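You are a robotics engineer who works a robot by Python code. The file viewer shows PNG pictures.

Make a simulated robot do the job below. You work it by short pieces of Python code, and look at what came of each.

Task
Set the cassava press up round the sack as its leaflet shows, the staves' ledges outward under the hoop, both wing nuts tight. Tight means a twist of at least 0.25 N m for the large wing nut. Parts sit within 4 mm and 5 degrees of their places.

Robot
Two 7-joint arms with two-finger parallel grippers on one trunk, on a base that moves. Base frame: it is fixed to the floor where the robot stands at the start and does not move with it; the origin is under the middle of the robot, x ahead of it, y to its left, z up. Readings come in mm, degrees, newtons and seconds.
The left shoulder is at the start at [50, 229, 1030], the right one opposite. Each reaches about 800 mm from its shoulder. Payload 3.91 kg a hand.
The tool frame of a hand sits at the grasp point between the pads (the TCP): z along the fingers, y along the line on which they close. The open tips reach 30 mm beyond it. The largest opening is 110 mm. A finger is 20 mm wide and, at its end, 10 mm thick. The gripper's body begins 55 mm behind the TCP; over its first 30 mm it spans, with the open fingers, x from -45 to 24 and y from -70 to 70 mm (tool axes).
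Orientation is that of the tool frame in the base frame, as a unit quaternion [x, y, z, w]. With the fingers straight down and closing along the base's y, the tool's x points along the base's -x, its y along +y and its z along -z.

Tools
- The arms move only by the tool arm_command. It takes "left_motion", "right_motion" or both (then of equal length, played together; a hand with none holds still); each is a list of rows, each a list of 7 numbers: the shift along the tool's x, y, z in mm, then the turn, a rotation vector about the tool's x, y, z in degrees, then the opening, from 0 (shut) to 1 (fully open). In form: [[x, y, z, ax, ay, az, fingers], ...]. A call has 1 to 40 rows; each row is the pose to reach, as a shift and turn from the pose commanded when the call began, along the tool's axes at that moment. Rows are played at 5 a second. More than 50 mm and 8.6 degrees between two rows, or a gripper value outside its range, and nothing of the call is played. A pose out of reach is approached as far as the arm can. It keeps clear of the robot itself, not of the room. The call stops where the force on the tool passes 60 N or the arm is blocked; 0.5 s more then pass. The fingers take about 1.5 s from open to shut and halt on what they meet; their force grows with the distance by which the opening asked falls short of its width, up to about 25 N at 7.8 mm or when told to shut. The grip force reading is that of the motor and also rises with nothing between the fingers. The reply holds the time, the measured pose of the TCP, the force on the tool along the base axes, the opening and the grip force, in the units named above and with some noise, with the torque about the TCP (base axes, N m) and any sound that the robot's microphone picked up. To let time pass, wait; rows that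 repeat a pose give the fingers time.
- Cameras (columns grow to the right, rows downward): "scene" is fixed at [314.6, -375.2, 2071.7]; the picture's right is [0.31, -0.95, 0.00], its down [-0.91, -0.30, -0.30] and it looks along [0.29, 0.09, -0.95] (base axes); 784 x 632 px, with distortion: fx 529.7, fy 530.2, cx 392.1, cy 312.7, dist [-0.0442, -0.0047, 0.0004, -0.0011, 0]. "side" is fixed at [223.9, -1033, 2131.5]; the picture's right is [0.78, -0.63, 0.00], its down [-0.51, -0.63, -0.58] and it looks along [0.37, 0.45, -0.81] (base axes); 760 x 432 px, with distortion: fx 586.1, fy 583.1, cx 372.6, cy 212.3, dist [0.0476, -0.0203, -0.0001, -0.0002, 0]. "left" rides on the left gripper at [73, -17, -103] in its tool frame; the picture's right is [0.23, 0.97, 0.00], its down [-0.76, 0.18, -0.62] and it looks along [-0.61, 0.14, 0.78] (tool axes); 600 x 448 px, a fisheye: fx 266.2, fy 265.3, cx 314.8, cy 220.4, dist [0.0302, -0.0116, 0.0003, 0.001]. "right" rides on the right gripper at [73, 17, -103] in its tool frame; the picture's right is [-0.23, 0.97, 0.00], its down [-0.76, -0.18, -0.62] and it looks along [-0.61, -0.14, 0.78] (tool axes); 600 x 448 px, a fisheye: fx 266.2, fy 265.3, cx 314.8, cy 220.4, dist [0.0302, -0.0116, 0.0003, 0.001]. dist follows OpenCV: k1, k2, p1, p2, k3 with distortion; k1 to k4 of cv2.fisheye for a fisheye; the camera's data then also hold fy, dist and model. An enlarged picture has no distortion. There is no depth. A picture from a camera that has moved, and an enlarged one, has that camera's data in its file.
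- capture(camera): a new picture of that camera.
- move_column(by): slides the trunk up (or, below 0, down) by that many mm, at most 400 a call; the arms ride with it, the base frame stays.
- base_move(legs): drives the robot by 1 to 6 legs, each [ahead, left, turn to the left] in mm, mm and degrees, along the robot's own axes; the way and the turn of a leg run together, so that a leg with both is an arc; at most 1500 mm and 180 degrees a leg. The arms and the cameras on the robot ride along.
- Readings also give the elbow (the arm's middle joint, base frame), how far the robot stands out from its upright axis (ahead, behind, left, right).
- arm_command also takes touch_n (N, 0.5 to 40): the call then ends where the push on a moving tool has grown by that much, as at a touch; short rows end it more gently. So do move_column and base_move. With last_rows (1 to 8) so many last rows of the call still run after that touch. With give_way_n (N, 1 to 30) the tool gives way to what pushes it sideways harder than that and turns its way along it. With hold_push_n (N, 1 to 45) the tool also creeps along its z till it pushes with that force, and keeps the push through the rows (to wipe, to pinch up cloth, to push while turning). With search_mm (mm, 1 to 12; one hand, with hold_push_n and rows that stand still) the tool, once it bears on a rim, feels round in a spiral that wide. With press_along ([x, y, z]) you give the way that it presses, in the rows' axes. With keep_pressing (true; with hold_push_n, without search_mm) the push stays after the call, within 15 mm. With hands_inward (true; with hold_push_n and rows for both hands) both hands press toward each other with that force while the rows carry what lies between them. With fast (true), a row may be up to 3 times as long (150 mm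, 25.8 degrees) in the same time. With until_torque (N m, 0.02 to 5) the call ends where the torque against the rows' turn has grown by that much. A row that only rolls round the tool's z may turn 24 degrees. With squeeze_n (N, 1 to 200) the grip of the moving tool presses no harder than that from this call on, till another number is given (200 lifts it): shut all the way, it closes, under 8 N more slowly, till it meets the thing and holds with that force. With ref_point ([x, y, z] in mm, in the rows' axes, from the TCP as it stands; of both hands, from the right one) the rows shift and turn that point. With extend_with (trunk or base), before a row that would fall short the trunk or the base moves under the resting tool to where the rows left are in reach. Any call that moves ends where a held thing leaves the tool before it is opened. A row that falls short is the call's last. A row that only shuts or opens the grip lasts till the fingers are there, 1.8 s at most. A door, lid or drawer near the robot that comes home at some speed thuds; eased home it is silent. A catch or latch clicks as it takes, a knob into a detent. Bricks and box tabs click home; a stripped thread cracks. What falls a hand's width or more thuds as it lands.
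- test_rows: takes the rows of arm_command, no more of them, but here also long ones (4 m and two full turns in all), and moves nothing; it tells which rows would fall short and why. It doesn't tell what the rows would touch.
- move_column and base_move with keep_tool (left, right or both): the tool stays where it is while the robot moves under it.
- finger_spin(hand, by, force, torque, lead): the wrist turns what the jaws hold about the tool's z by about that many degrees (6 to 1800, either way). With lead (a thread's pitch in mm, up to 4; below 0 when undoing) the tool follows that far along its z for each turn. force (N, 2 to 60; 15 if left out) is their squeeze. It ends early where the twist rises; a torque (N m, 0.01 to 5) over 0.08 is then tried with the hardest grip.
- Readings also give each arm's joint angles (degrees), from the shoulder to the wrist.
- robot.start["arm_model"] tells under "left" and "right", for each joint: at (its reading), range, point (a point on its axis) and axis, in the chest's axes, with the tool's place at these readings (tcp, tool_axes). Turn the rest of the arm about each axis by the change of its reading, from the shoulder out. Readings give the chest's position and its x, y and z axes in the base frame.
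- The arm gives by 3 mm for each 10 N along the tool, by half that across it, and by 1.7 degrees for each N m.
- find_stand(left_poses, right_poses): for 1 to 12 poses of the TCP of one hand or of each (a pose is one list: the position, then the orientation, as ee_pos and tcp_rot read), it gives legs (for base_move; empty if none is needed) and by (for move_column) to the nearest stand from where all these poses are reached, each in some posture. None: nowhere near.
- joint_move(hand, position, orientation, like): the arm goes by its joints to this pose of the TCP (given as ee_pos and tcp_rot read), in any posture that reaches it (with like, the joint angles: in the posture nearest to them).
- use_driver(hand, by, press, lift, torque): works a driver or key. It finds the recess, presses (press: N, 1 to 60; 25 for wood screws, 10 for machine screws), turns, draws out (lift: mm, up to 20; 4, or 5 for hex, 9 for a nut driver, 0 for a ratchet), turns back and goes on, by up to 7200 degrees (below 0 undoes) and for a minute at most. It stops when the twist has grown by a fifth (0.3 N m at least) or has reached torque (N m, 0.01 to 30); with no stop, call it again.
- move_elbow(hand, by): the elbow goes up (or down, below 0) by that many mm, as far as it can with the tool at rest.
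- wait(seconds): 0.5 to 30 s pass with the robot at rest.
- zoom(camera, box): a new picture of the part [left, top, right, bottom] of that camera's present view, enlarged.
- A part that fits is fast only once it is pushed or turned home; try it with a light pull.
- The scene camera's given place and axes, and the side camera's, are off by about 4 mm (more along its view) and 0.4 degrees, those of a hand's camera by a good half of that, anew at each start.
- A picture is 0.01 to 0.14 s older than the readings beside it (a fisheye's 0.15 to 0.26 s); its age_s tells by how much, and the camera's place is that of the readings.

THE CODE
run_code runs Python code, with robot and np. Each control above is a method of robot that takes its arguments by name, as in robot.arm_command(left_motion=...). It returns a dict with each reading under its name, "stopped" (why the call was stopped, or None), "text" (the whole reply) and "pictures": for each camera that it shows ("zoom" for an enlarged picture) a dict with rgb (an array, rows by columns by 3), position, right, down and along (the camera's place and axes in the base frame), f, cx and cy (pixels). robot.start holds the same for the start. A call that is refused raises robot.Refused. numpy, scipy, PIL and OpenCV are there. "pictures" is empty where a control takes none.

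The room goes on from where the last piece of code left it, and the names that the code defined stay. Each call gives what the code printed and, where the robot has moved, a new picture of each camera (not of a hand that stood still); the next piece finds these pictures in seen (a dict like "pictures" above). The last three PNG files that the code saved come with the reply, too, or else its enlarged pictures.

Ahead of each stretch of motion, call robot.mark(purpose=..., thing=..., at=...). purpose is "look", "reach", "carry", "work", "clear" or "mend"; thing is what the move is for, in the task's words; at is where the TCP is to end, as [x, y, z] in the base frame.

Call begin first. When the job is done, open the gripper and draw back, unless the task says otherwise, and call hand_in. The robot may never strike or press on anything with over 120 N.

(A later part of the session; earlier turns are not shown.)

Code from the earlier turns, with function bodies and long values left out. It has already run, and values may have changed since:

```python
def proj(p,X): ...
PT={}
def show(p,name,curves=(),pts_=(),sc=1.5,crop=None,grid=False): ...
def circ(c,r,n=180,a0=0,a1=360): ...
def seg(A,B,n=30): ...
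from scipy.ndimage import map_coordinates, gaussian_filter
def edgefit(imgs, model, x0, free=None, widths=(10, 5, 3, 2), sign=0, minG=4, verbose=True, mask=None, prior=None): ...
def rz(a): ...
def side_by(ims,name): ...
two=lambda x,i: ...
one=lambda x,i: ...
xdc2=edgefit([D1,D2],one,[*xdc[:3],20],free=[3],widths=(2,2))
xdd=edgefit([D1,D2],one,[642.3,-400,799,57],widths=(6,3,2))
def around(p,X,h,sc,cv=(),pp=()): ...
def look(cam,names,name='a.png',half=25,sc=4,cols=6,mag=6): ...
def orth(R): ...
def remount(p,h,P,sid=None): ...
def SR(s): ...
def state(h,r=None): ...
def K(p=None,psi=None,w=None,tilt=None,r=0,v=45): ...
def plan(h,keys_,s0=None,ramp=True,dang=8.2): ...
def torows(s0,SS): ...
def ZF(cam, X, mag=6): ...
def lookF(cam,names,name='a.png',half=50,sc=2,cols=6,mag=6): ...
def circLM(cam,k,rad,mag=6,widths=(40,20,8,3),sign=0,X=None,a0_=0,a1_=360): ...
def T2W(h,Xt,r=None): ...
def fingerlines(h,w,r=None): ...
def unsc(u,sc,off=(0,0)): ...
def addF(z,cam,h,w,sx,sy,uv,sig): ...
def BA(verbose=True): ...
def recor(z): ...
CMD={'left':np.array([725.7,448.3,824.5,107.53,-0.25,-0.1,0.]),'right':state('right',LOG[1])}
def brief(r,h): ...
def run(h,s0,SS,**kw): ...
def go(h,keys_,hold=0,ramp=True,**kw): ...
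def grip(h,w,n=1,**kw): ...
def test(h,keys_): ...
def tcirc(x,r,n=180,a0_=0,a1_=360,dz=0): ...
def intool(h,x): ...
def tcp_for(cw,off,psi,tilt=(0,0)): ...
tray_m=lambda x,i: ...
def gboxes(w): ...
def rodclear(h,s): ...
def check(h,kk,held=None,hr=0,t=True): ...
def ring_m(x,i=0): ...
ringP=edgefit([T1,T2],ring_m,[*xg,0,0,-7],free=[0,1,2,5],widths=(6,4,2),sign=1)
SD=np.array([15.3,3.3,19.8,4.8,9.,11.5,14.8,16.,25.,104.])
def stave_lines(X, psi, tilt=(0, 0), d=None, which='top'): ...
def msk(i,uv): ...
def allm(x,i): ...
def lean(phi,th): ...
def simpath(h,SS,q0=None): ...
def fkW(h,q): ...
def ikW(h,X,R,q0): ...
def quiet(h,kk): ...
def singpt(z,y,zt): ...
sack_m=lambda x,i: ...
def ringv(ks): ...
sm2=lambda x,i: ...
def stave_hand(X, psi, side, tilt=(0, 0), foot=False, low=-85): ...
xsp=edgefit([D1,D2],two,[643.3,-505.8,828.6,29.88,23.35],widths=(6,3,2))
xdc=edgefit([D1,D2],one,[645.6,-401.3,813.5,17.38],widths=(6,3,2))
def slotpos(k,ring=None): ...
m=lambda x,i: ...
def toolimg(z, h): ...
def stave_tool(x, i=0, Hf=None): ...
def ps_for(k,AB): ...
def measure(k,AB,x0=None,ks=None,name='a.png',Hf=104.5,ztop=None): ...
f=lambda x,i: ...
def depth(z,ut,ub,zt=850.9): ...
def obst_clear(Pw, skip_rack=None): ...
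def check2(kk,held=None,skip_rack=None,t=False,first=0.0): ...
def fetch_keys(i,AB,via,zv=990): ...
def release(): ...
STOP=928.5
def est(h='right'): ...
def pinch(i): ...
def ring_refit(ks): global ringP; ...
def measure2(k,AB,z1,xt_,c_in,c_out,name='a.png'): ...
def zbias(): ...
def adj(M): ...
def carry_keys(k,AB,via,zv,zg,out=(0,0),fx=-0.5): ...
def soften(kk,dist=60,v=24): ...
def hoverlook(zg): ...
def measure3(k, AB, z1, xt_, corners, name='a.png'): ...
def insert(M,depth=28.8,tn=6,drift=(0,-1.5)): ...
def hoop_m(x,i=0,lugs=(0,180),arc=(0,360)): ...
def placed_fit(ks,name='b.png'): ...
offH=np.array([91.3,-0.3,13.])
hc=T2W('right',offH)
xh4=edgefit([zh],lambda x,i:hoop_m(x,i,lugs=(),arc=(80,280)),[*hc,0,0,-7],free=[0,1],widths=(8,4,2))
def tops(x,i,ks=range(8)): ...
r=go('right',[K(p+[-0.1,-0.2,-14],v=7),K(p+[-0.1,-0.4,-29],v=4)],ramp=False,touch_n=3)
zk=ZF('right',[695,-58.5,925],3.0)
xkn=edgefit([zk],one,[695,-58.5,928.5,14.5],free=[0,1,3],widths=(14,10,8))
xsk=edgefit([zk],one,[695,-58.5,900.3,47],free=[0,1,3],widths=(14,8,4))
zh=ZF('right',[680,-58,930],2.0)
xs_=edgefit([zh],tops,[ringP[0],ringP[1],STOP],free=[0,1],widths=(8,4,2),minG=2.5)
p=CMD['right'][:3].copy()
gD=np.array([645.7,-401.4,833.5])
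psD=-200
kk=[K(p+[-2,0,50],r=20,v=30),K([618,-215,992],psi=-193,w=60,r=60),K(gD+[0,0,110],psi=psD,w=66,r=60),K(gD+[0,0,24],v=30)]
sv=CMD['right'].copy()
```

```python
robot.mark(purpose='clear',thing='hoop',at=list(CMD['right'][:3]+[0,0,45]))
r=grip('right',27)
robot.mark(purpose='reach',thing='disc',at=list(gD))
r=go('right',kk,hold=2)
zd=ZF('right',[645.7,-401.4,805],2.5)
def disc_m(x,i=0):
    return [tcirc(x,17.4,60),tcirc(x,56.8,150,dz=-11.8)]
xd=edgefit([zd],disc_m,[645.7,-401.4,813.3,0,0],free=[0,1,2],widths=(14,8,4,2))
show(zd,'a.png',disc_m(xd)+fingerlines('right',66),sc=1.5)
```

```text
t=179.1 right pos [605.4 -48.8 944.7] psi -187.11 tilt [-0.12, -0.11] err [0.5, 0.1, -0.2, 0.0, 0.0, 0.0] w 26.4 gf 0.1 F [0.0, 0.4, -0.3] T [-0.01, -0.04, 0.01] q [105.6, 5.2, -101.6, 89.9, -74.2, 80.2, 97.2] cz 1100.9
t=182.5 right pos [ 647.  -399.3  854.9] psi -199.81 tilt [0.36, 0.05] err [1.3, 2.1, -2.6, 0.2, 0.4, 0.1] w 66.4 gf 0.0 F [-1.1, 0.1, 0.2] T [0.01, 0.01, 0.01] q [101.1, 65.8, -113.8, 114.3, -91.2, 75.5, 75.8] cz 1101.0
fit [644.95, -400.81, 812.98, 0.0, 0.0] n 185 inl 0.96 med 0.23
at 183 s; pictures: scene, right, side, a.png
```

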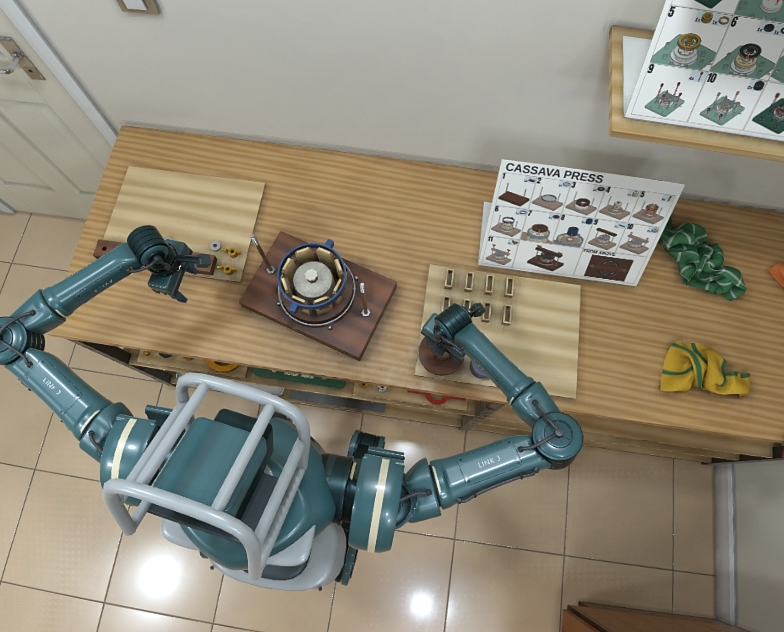

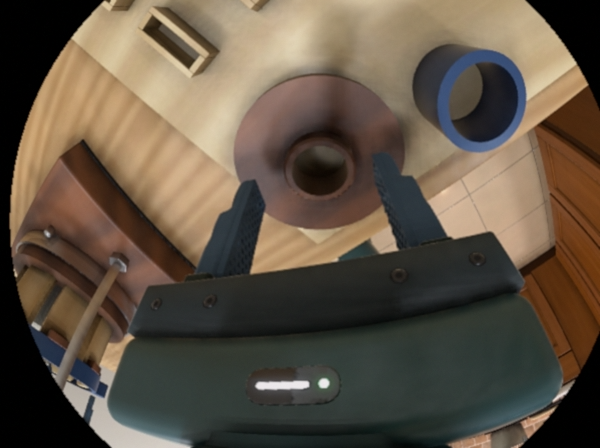

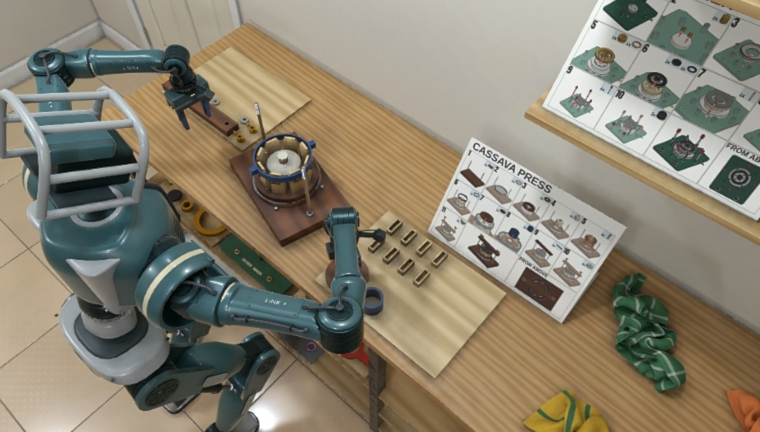

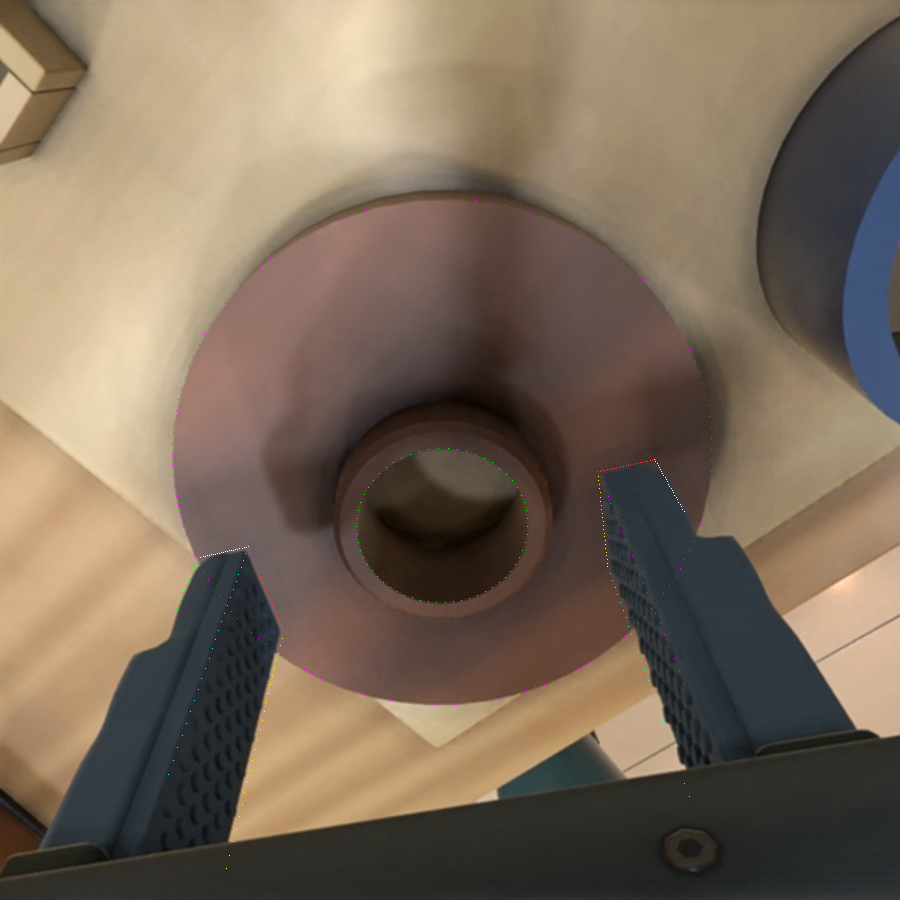

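```python
T1=ZF('scene',[695,-59,900]);T2=ZF('side',[695,-59,900])
xh7=edgefit([T1,T2],hoop_m,[696,-60,932,0,0,-7],widths=(6,4,2,1.5))
xk7=edgefit([T1,T2],one,[695,-58.5,900.3,46],free=[0,1,2],widths=(6,4,2))
side_by([around(T,[695,-59,890],215,2,hoop_m(xh7)) for T in (T1,T2)],'a.png')
zs_=ZF('right',[643.2,-505.8,820],3)
xsp2=edgefit([zs_],two,xsp,free=[0,1],widths=(14,8,4,2))
show(zs_,'b.png',two(xsp2,0),sc=1)
```

```text
fit [695.58, -59.94, 931.09, 0.04, 0.01, -7.44] n 569 inl 0.96 med 0.22
fit [695.09, -58.43, 899.97, 46.0] n 334 inl 0.96 med 0.25
fit [642.82, -504.86, 828.39, 29.89, 23.4] n 360 inl 1.0 med 0.25
at 183 s; pictures: a.png, b.png
```

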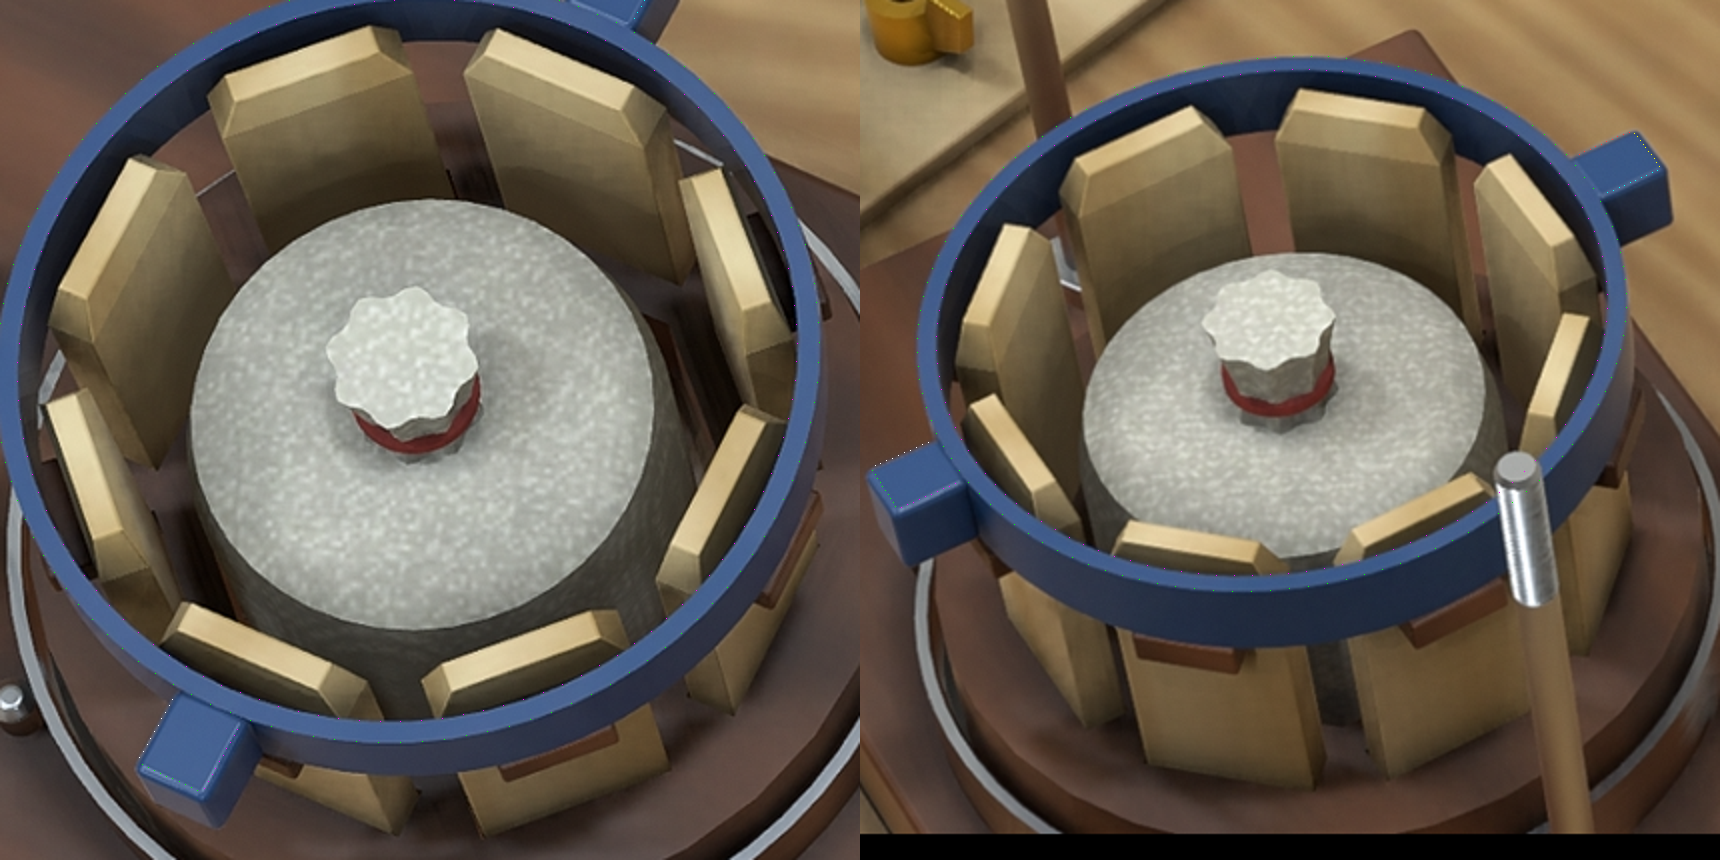

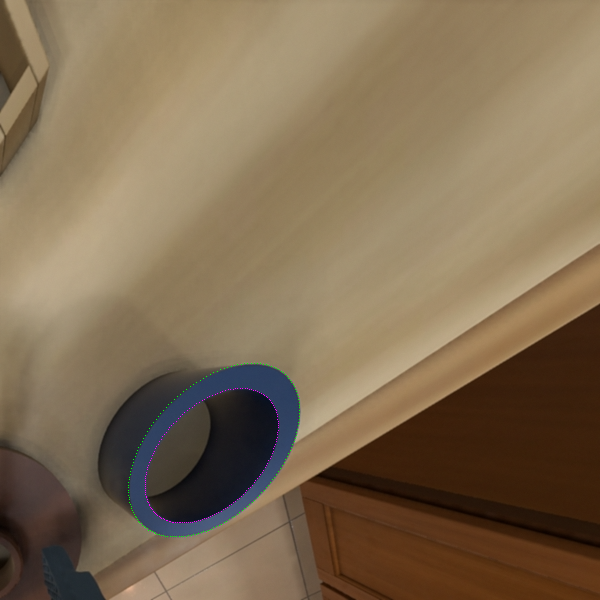

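```python
p=CMD['right'][:3].copy(); e=est('right'); print(e)
r=go('right',[K(p+[-1.9,-1.5,-21.8],w=56,v=12)])
r=grip('right',0)
zd=ZF('right',[645.7,-401.4,805],2.5)
xd2=edgefit([zd],disc_m,xd,free=[0,1,2],widths=(14,8,4,2)); print(intool('right',xd2))
show(zd,'a.png',disc_m(xd2)+fingerlines('right',45),sc=1.2)
```

```text
[ 647.1 -400.1  855.4]
t=183.4 right pos [ 645.9 -402.   833.4] psi -199.92 tilt [0.36, 0.05] err [2.1, 0.9, -2.3, 0.1, 0.4, 0.1] w 56.1 gf 0.0 F [0.5, 0.5, 0.2] T [0.02, -0.01, 0.0] q [98.3, 65.6, -114.7, 113.9, -93.6, 72.9, 76.1] cz 1101.0
t=184.4 right pos [ 646.  -401.7  833.4] psi -199.81 tilt [0.36, 0.05] err [2.2, 1.2, -2.3, 0.2, 0.4, 0.1] w 44.6 gf 24.7 F [0.0, -0.4, 0.4] T [-0.03, 0.01, 0.03] q [98.3, 65.6, -114.7, 113.9, -93.6, 72.8, 76.1] cz 1101.0
fit [646.69, -401.78, 813.09, 0.0, 0.0] n 169 inl 0.96 med 0.23
(array([ 0.7, -0. , 20.3]), array([-0.2, -0.3]))
at 184 s; pictures: scene, right, side, a.png
```

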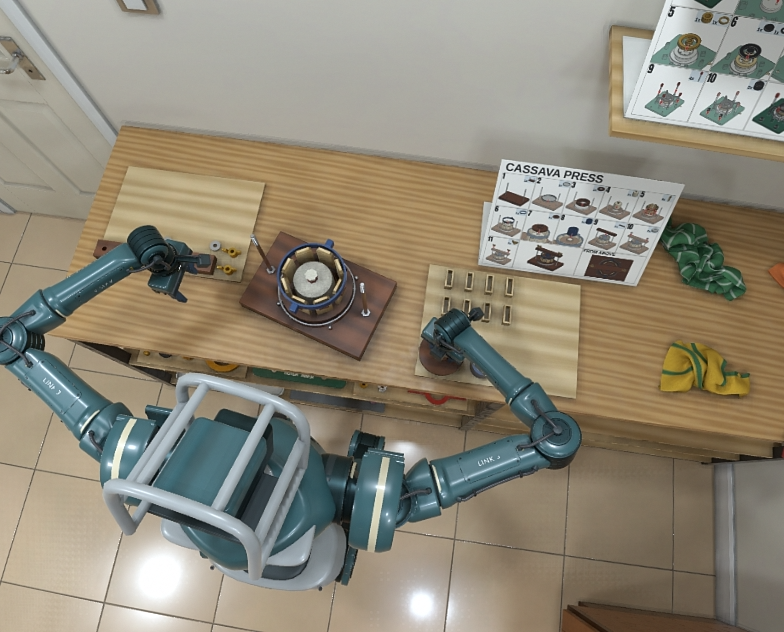

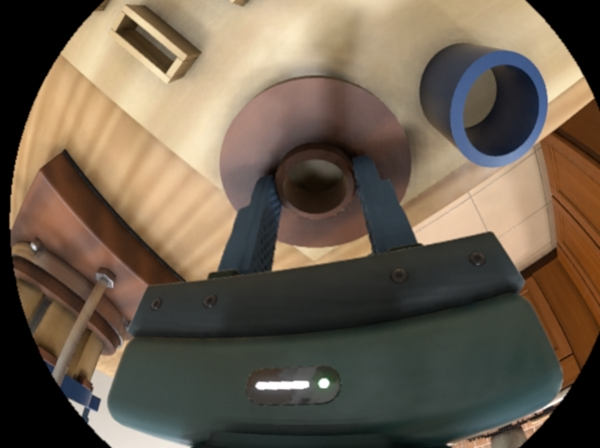

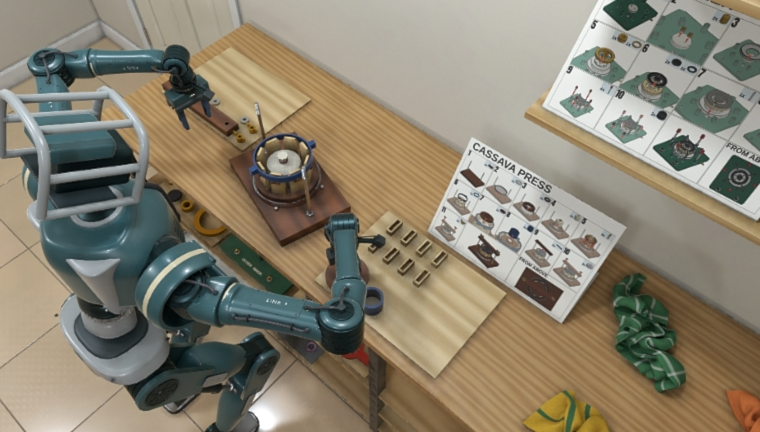

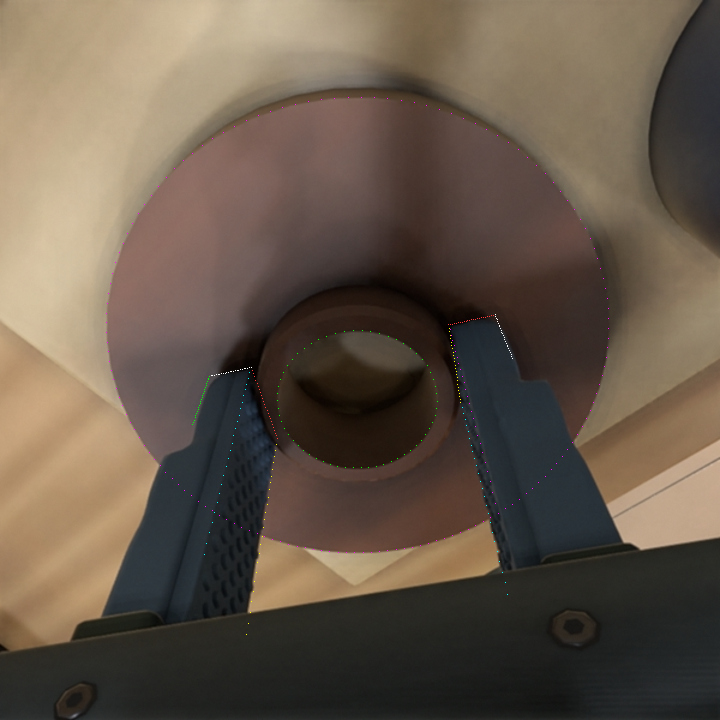

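```python
offD=np.array([0.7,0,20.3]); p=CMD['right'][:3].copy()
psP=-187.3
hov=tcp_for([695.3,-59.0,966],offD,psP); print(hov)
kk=[K(p+[0,0,60],r=30,v=30),K([660,-330,1082],psi=-196,r=90),K(hov+[-2,-45,96],psi=psP,r=5),K(hov+[0,0,92],r=30,v=35),K(hov,v=30)]
SS=check('right',kk)
D=np.vstack([SS[:-1]*(1-f)+SS[1:]*f for f in(0.25,0.5,0.75,1.0)])
def disc_clear(D,r,zb):
    out=[]
    for s in D:
        dr=np.linalg.norm(s[:2]-PT['rodR_top'][:2])-5-r; dz=s[2]-zb-1015.5
        out.append(np.hypot(dr,dz) if dr>0 and dz>0 else max(dr,dz))
    return min(out)
print(disc_clear(D,57,46.5)); print(np.round(SS[:,:4]))
```

```text
[694.6 -58.9 986.3]
17 rows; min rod clearance 31.7 at [ 677.1 -211.7 1082.2 -191.4]
17 rows
every row is in reach
18.57591174099603
[[ 644. -403.  852. -200.]
 [ 644. -402.  882. -200.]
 [ 646. -394.  918. -200.]
 [ 649. -378.  959. -199.]
 [ 653. -362.  999. -198.]
 [ 657. -341. 1037. -197.]
 [ 662. -309. 1065. -195.]
 [ 669. -269. 1080. -194.]
 [ 675. -226. 1082. -192.]
 [ 681. -183. 1082. -190.]
 [ 687. -140. 1082. -189.]
 [ 693.  -98. 1082. -187.]
 [ 694.  -67. 1072. -187.]
 [ 695.  -59. 1044. -187.]
 [ 695.  -59. 1015. -187.]
 [ 695.  -59.  995. -187.]
 [ 695.  -59.  986. -187.]]
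at 184 s; pictures: scene, side
```

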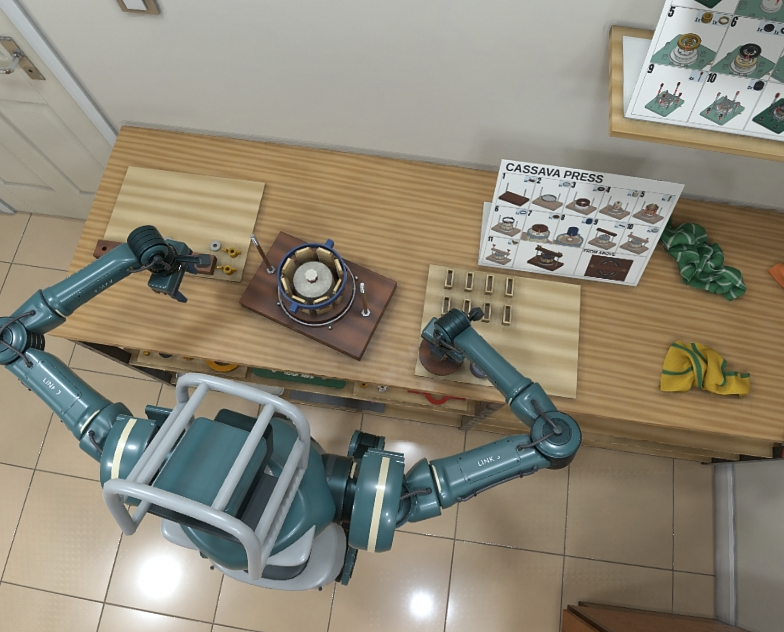

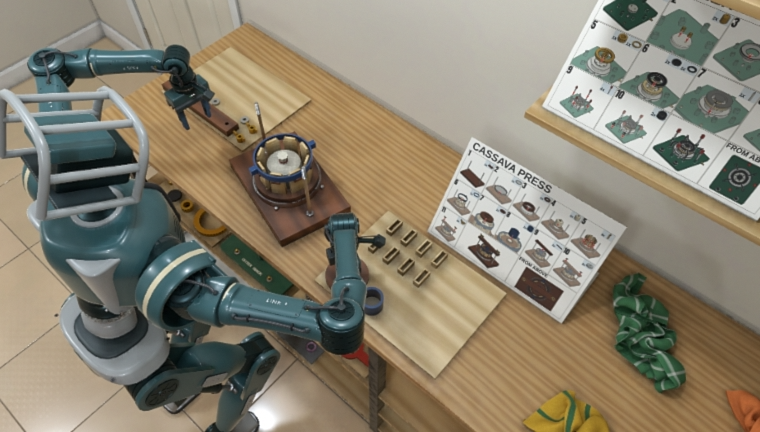

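```python
robot.mark(purpose='carry',thing='disc',at=[694.6,-58.9,947])
r=go('right',kk,hold=2)
zd=ZF('right',[695,-59,945],1.8)
xd3=edgefit([zd],disc_m,[*T2W('right',offD),0,0],free=[0,1,2,3,4],widths=(10,6,4,2)); print(intool('right',xd3))
xh8=edgefit([zd],lambda x,i:hoop_m(x,i,lugs=(0,),arc=(-100,100)),xh7,free=[0,1,2],widths=(8,4,2))
show(zd,'a.png',disc_m(xd3)+hoop_m(xh8)+[circ([695.1,-58.6,928.5],15)],sc=1.8)
```

```text
t=188.4 right pos [696.9 -57.3 987.2] psi -187.57 tilt [0.14, 0.34] err [2.3, 1.6, 0.9, -0.3, 0.1, 0.3] w 44.6 gf 24.4 F [-0.2, -0.6, -0.7] T [0.0, 0.05, -0.01] q [106.4, 3.6, -100.6, 68.7, -71.0, 87.4, 78.9] cz 1100.9
fit [697.77, -57.27, 967.23, -0.34, 0.14] n 177 inl 0.88 med 0.21
(array([ 1. , -0.1, 20. ]), array([-0.3, -0.5]))
fit [696.36, -59.37, 932.21, 0.04, 0.01, -7.44] n 267 inl 0.92 med 0.24
at 188 s; pictures: scene, right, side, a.png
```

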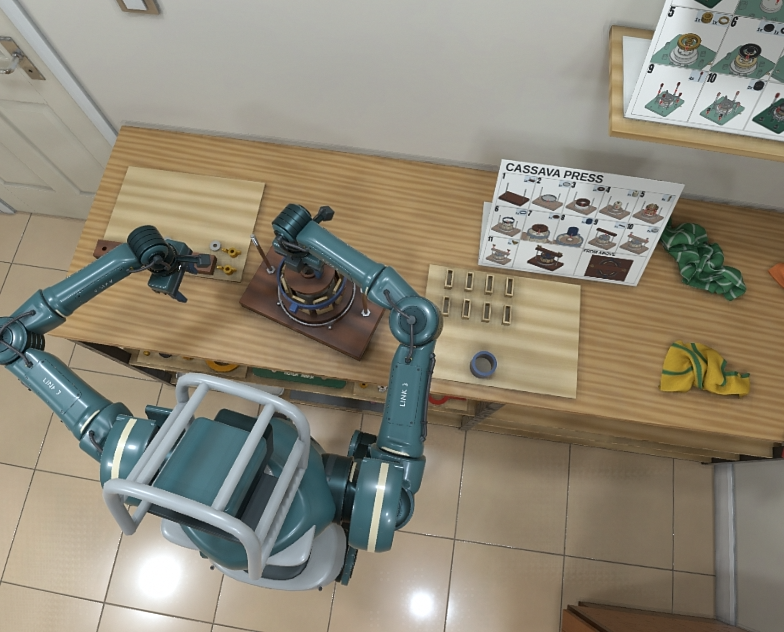

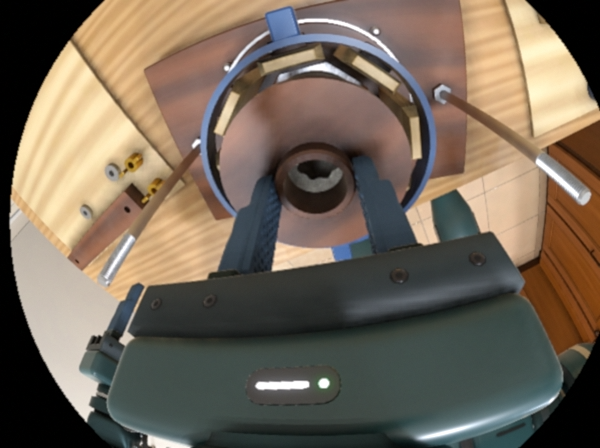

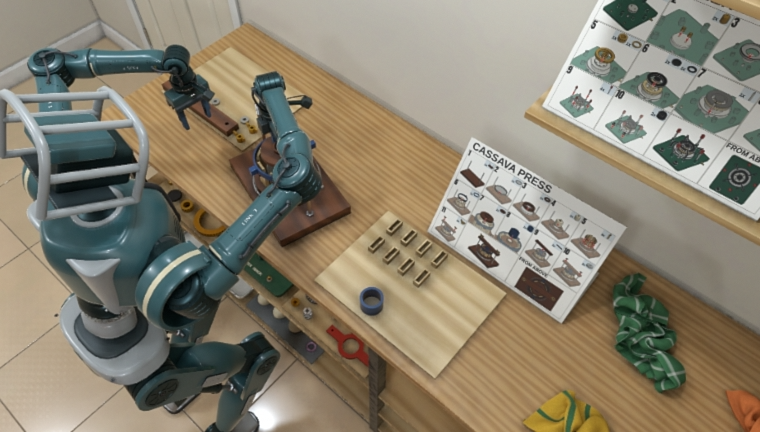

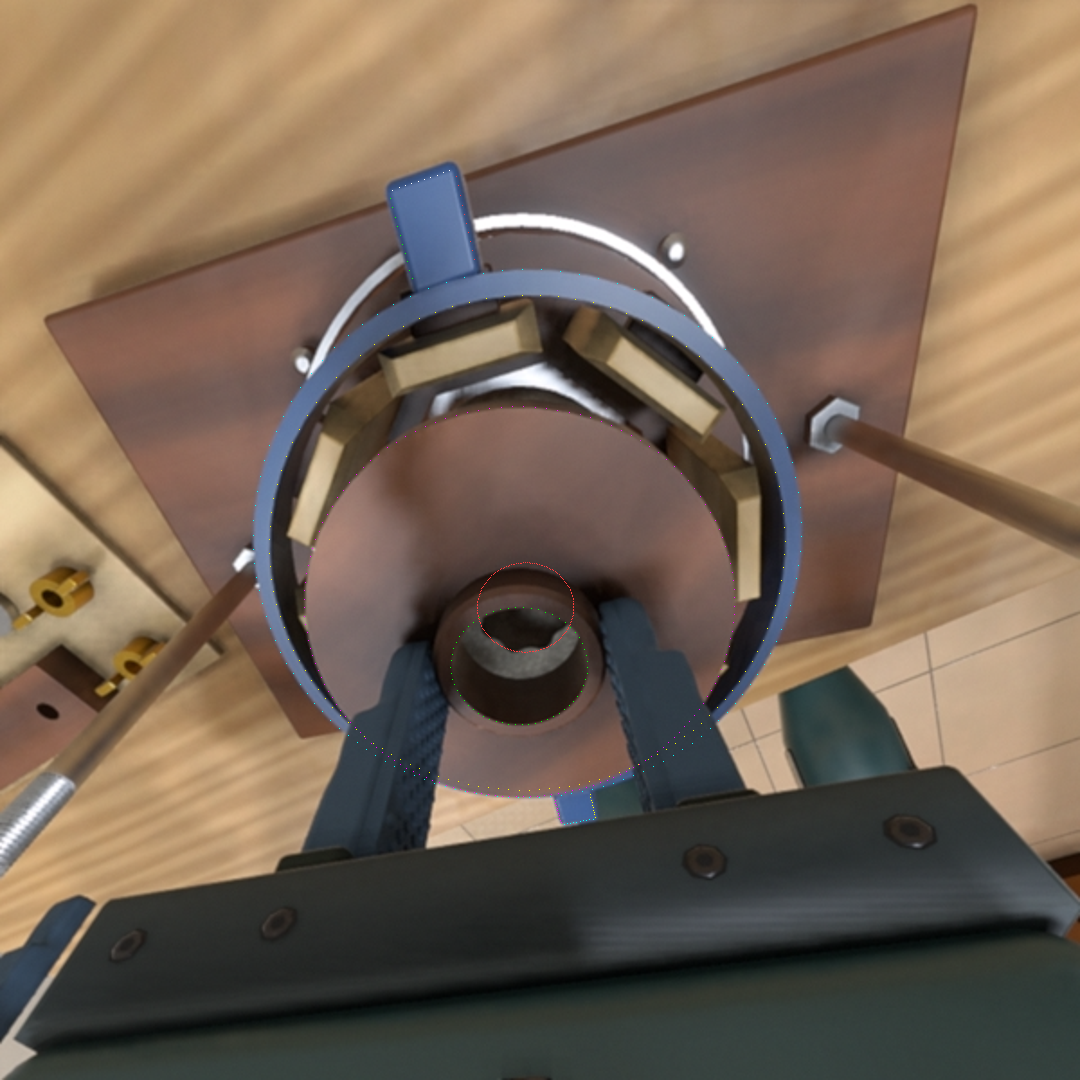

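```python
p=CMD['right'][:3].copy()
r=go('right',[K(p+[-1.6,-1.4,-9],v=5),K(p+[-1.6,-1.4,-32],v=8),K(p+[-1.6,-1.4,-44],v=4)],ramp=False,touch_n=3)
zd=ZF('right',[695,-59,925],1.8)
xd4=edgefit([zd],disc_m,[*T2W('right',offD),0,0],free=[0,1,2],widths=(10,6,4,2)); print(intool('right',xd4))
xh8=edgefit([zd],lambda x,i:hoop_m(x,i,lugs=(0,),arc=(-100,100)),xh7,free=[0,1,2],widths=(8,4,2))
show(zd,'a.png',disc_m(xd4)+hoop_m(xh8)+[circ([695.1,-58.6,928.5],15)],sc=1.5)
```

```text
(cmd reset) stopped in row 8 (right hand): the force on the tool changed by as much as was asked; the commanded pose now lies on the row's line, as far along as the tool got
t=190.8 right pos [692.5 -59.7 949.9] psi -187.57 tilt [0.14, 0.34] err [0.0, 0.0, 0.0, 0.0, 0.0, 0.0] w 44.6 gf 24.2 F [0.5, -0.5, -0.2] T [-0.01, -0.02, 0.0] q [103.4, 4.4, -102.5, 71.4, -73.3, 83.7, 80.4] cz 1100.9
   ! stopped in row 8 (right hand): the force on the tool changed by as much as was asked; the commanded pose now lies on the row's line, as far along as the tool got
fit [693.25, -59.74, 929.8, 0.0, 0.0] n 176 inl 0.92 med 0.25
(array([ 0.9, -0. , 20.1]), array([-0.4, -0.1]))
fit [694.76, -59.67, 930.75, 0.04, 0.01, -7.44] n 266 inl 0.93 med 0.2
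at 191 s; pictures: scene, right, side, a.png
```

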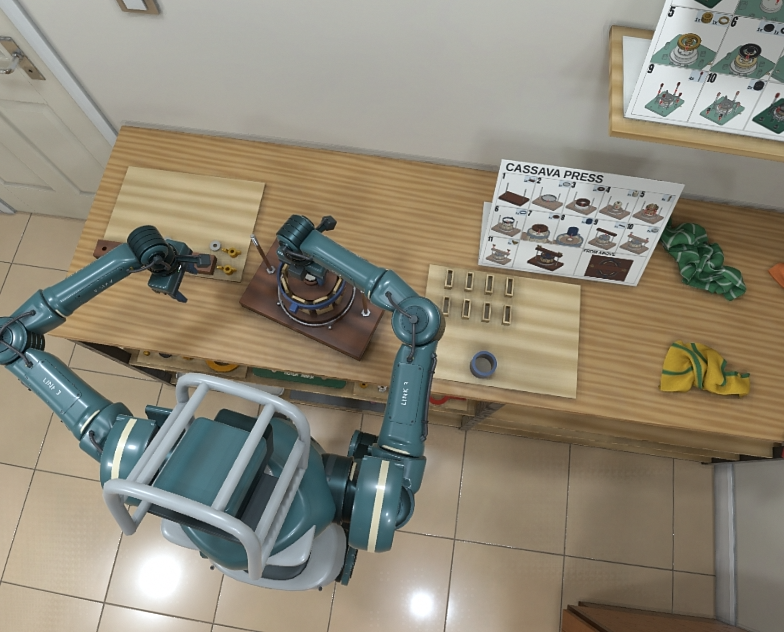

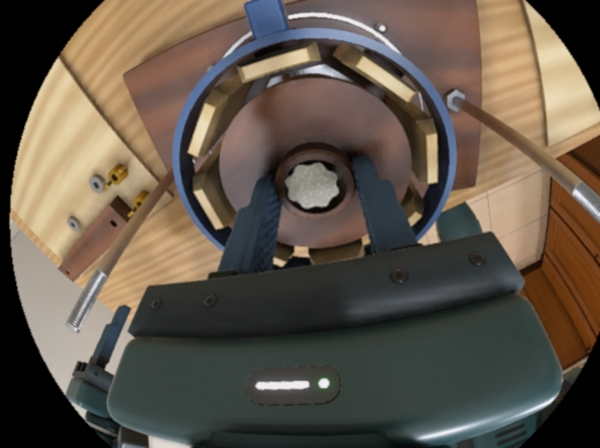

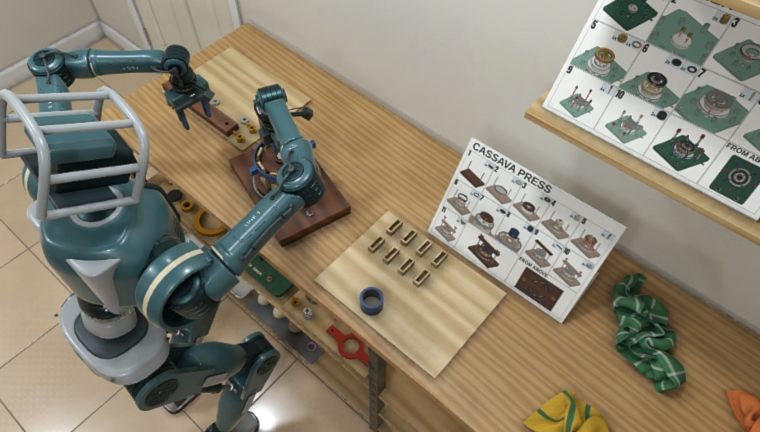

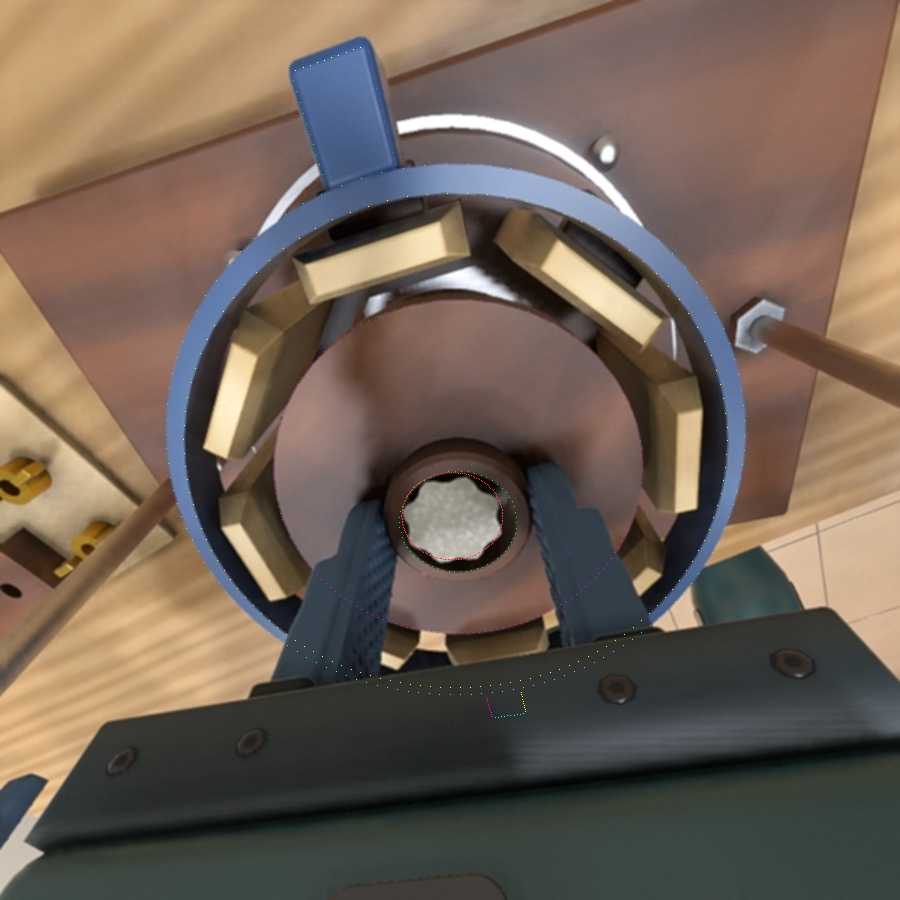

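```python
def samp(T,P):
    uv=proj(T,P); g=T['rgb'].astype(float).mean(2); g=gaussian_filter(g,0.8)-gaussian_filter(g,4)
    return map_coordinates(g,[uv[:,1],uv[:,0]],order=1)
c=np.array([695.1,-58.45])
for r0,r1 in((16,22),(22,28),(28,34),(34,40),(40,44)):
    P=np.vstack([circ([c[0],c[1],0],rr,400,-100,20) for rr in np.arange(r0,r1,0.4)]+[circ([c[0],c[1],0],rr,300,100,200) for rr in np.arange(r0,r1,0.4)])
    zs=np.arange(894,912,0.25); cs=[]
    for z in zs:
        Q=P+[0,0,z]; cs.append(np.corrcoef(samp(T1,Q),samp(T2,Q))[0,1])
    print(r0,r1,zs[np.argmax(cs)],round(max(cs),2))
print(xdc,xdc2,xdd)
```

```text
16 22 904.25 0.24
22 28 904.25 0.71
28 34 904.25 0.9
34 40 904.0 0.86
40 44 902.25 0.8
[ 645.8 -401.4  812.6   17.4] [ 642.8 -400.4  813.6   20.9] [ 642.8 -400.3  801.6   56.8]
at 191 s; pictures: none, as the robot has not moved
```

```python
p=CMD['right'][:3].copy()
gS=np.array([643.0,-505.3,830.0]); psS=-205
p1=p+[1.3,0.5,0]
kk=[K(p1+[0,0,45],r=20,v=30),K([690,-110,1066],r=50,w=70),K([660,-330,1066],psi=-197,w=78,r=100),K(gS+[0,0,110],psi=psS,r=50),K(gS+[0,0,42],v=30)]
sv=CMD['right'].copy(); CMD['right'][6]=56/110; CMD['right'][:3]=p1
SS=check('right',kk); CMD['right']=sv; print(np.round(SS[:,:4]))
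kb=[K(p1+[0,0,45],r=20,v=30),K([612,-165,995],r=60,w=66),K([612,-330,985],psi=-197,w=78,r=100),K(gS+[0,0,100],psi=psS,r=50),K(gS+[0,0,42],v=30)]
sv=CMD['right'].copy(); CMD['right'][6]=56/110; CMD['right'][:3]=p1
SS=check('right',kb); CMD['right']=sv; print(np.round(SS[:,:4]))
```

```text
17 rows; min rod clearance 12.5 at [ 686.7 -132.4 1060.4 -188.7]
17 rows
every row is in reach
[[ 694.  -59.  966. -188.]
 [ 694.  -63.  996. -188.]
 [ 692.  -85. 1031. -188.]
 [ 688. -119. 1058. -188.]
 [ 683. -160. 1066. -190.]
 [ 677. -203. 1066. -192.]
 [ 672. -245. 1066. -193.]
 [ 666. -287. 1061. -195.]
 [ 661. -329. 1050. -197.]
 [ 657. -368. 1034. -199.]
 [ 653. -405. 1012. -200.]
 [ 649. -439.  987. -202.]
 [ 646. -474.  962. -204.]
 [ 644. -496.  932. -205.]
 [ 643. -505.  901. -205.]
 [ 643. -505.  881. -205.]
 [ 643. -505.  872. -205.]]
15 rows; min rod clearance 29.7 at [ 642.  -128.4  994.8 -187.7]
15 rows
every row is in reach
[[ 694.  -59.  966. -188.]
 [ 686.  -69.  994. -188.]
 [ 659. -104.  995. -188.]
 [ 633. -141.  995. -188.]
 [ 617. -182.  994. -189.]
 [ 612. -226.  991. -191.]
 [ 613. -271.  988. -194.]
 [ 615. -315.  982. -196.]
 [ 619. -359.  973. -198.]
 [ 625. -402.  962. -200.]
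 [ 632. -444.  949. -202.]
 [ 639. -483.  932. -204.]
 [ 642. -502.  903. -205.]
 [ 643. -505.  881. -205.]
 [ 643. -505.  872. -205.]]
at 191 s; pictures: scene, side
```

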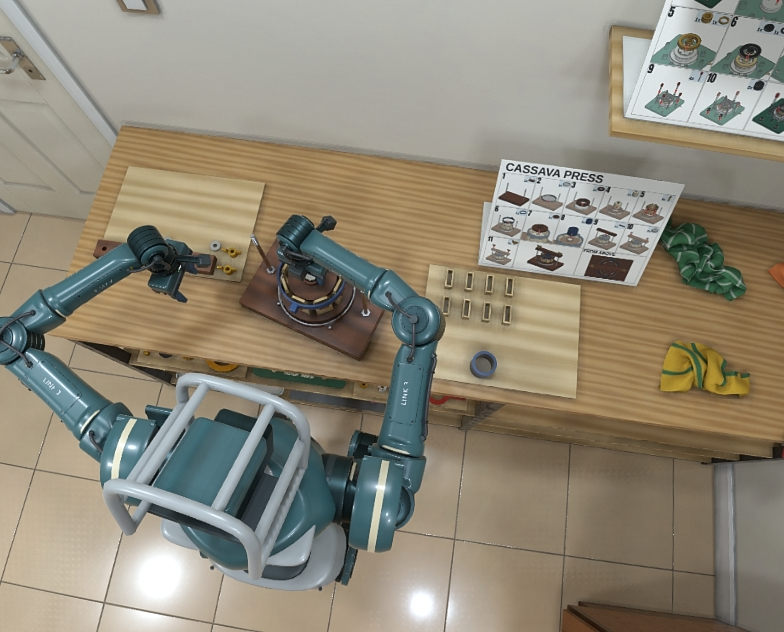

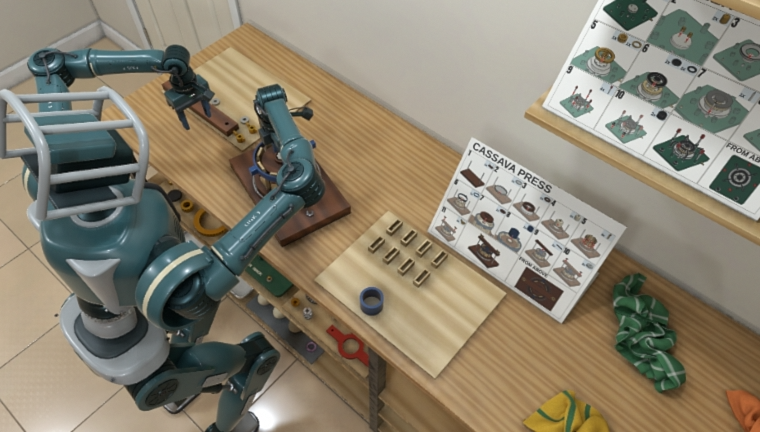

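```python
r=go('right',[K(p1,v=1.0)],ramp=False)
robot.mark(purpose='clear',thing='disc',at=list(p1+[0,0,45]))
r=grip('right',56)
robot.mark(purpose='reach',thing='spacer',at=list(gS))
r=go('right',kb,hold=2)
zs_=ZF('right',[643.2,-505.8,820],2.5)
xsp3=edgefit([zs_],two,xsp2,free=[0,1],widths=(14,8,4,2))
T1=ZF('scene',[695,-59,910]);T2=ZF('side',[695,-59,910])
xh9=edgefit([T1,T2],hoop_m,xh7,widths=(4,2,1.5))
xd5=edgefit([T1,T2],disc_m,[695.4,-59.5,930.2,0,0],widths=(4,2,1.5))
side_by([around(T,[695,-59,905],215,2,hoop_m(xh9)+disc_m(xd5)) for T in (T1,T2)],'a.png')
show(zs_,'b.png',two(xsp3,0)+fingerlines('right',78),sc=1)
```

```text
t=191.6 right pos [695.8 -58.6 949.8] psi -187.45 tilt [0.23, -0.01] err [2.0, 0.6, -0.1, 0.1, 0.2, -0.0] w 44.6 gf 25.0 F [-0.1, -0.5, 0.3] T [-0.02, 0.03, 0.0] q [103.4, 4.3, -102.5, 71.1, -73.6, 83.5, 80.2] cz 1100.9
t=192.2 right pos [695.8 -58.5 949.8] psi -187.45 tilt [0.23, -0.01] err [2.0, 0.7, -0.1, 0.1, 0.2, -0.0] w 56.3 gf 0.0 F [0.3, 0.4, 0.4] T [-0.02, -0.03, -0.02] q [103.4, 4.3, -102.5, 71.1, -73.6, 83.5, 80.2] cz 1100.9
t=195.7 right pos [ 648.4 -505.3  871.4] psi -204.82 tilt [0.09, -0.14] err [5.4, 0.0, -0.6, 0.2, 0.1, -0.1] w 77.3 gf 0.0 F [-0.3, -1.2, -0.7] T [-0.01, -0.01, 0.01] q [104.1, 80.6, -112.9, 110.1, -91.0, 80.6, 62.1] cz 1100.6
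fit [644.38, -505.97, 828.39, 29.89, 23.4] n 360 inl 1.0 med 0.25
fit [695.61, -59.92, 931.01, 0.06, 0.02, -7.44] n 565 inl 0.98 med 0.23
fit [696.56, -59.26, 930.11, -0.05, 0.05] n 393 inl 0.99 med 0.24
at 196 s; pictures: scene, right, side, a.png, b.png
```

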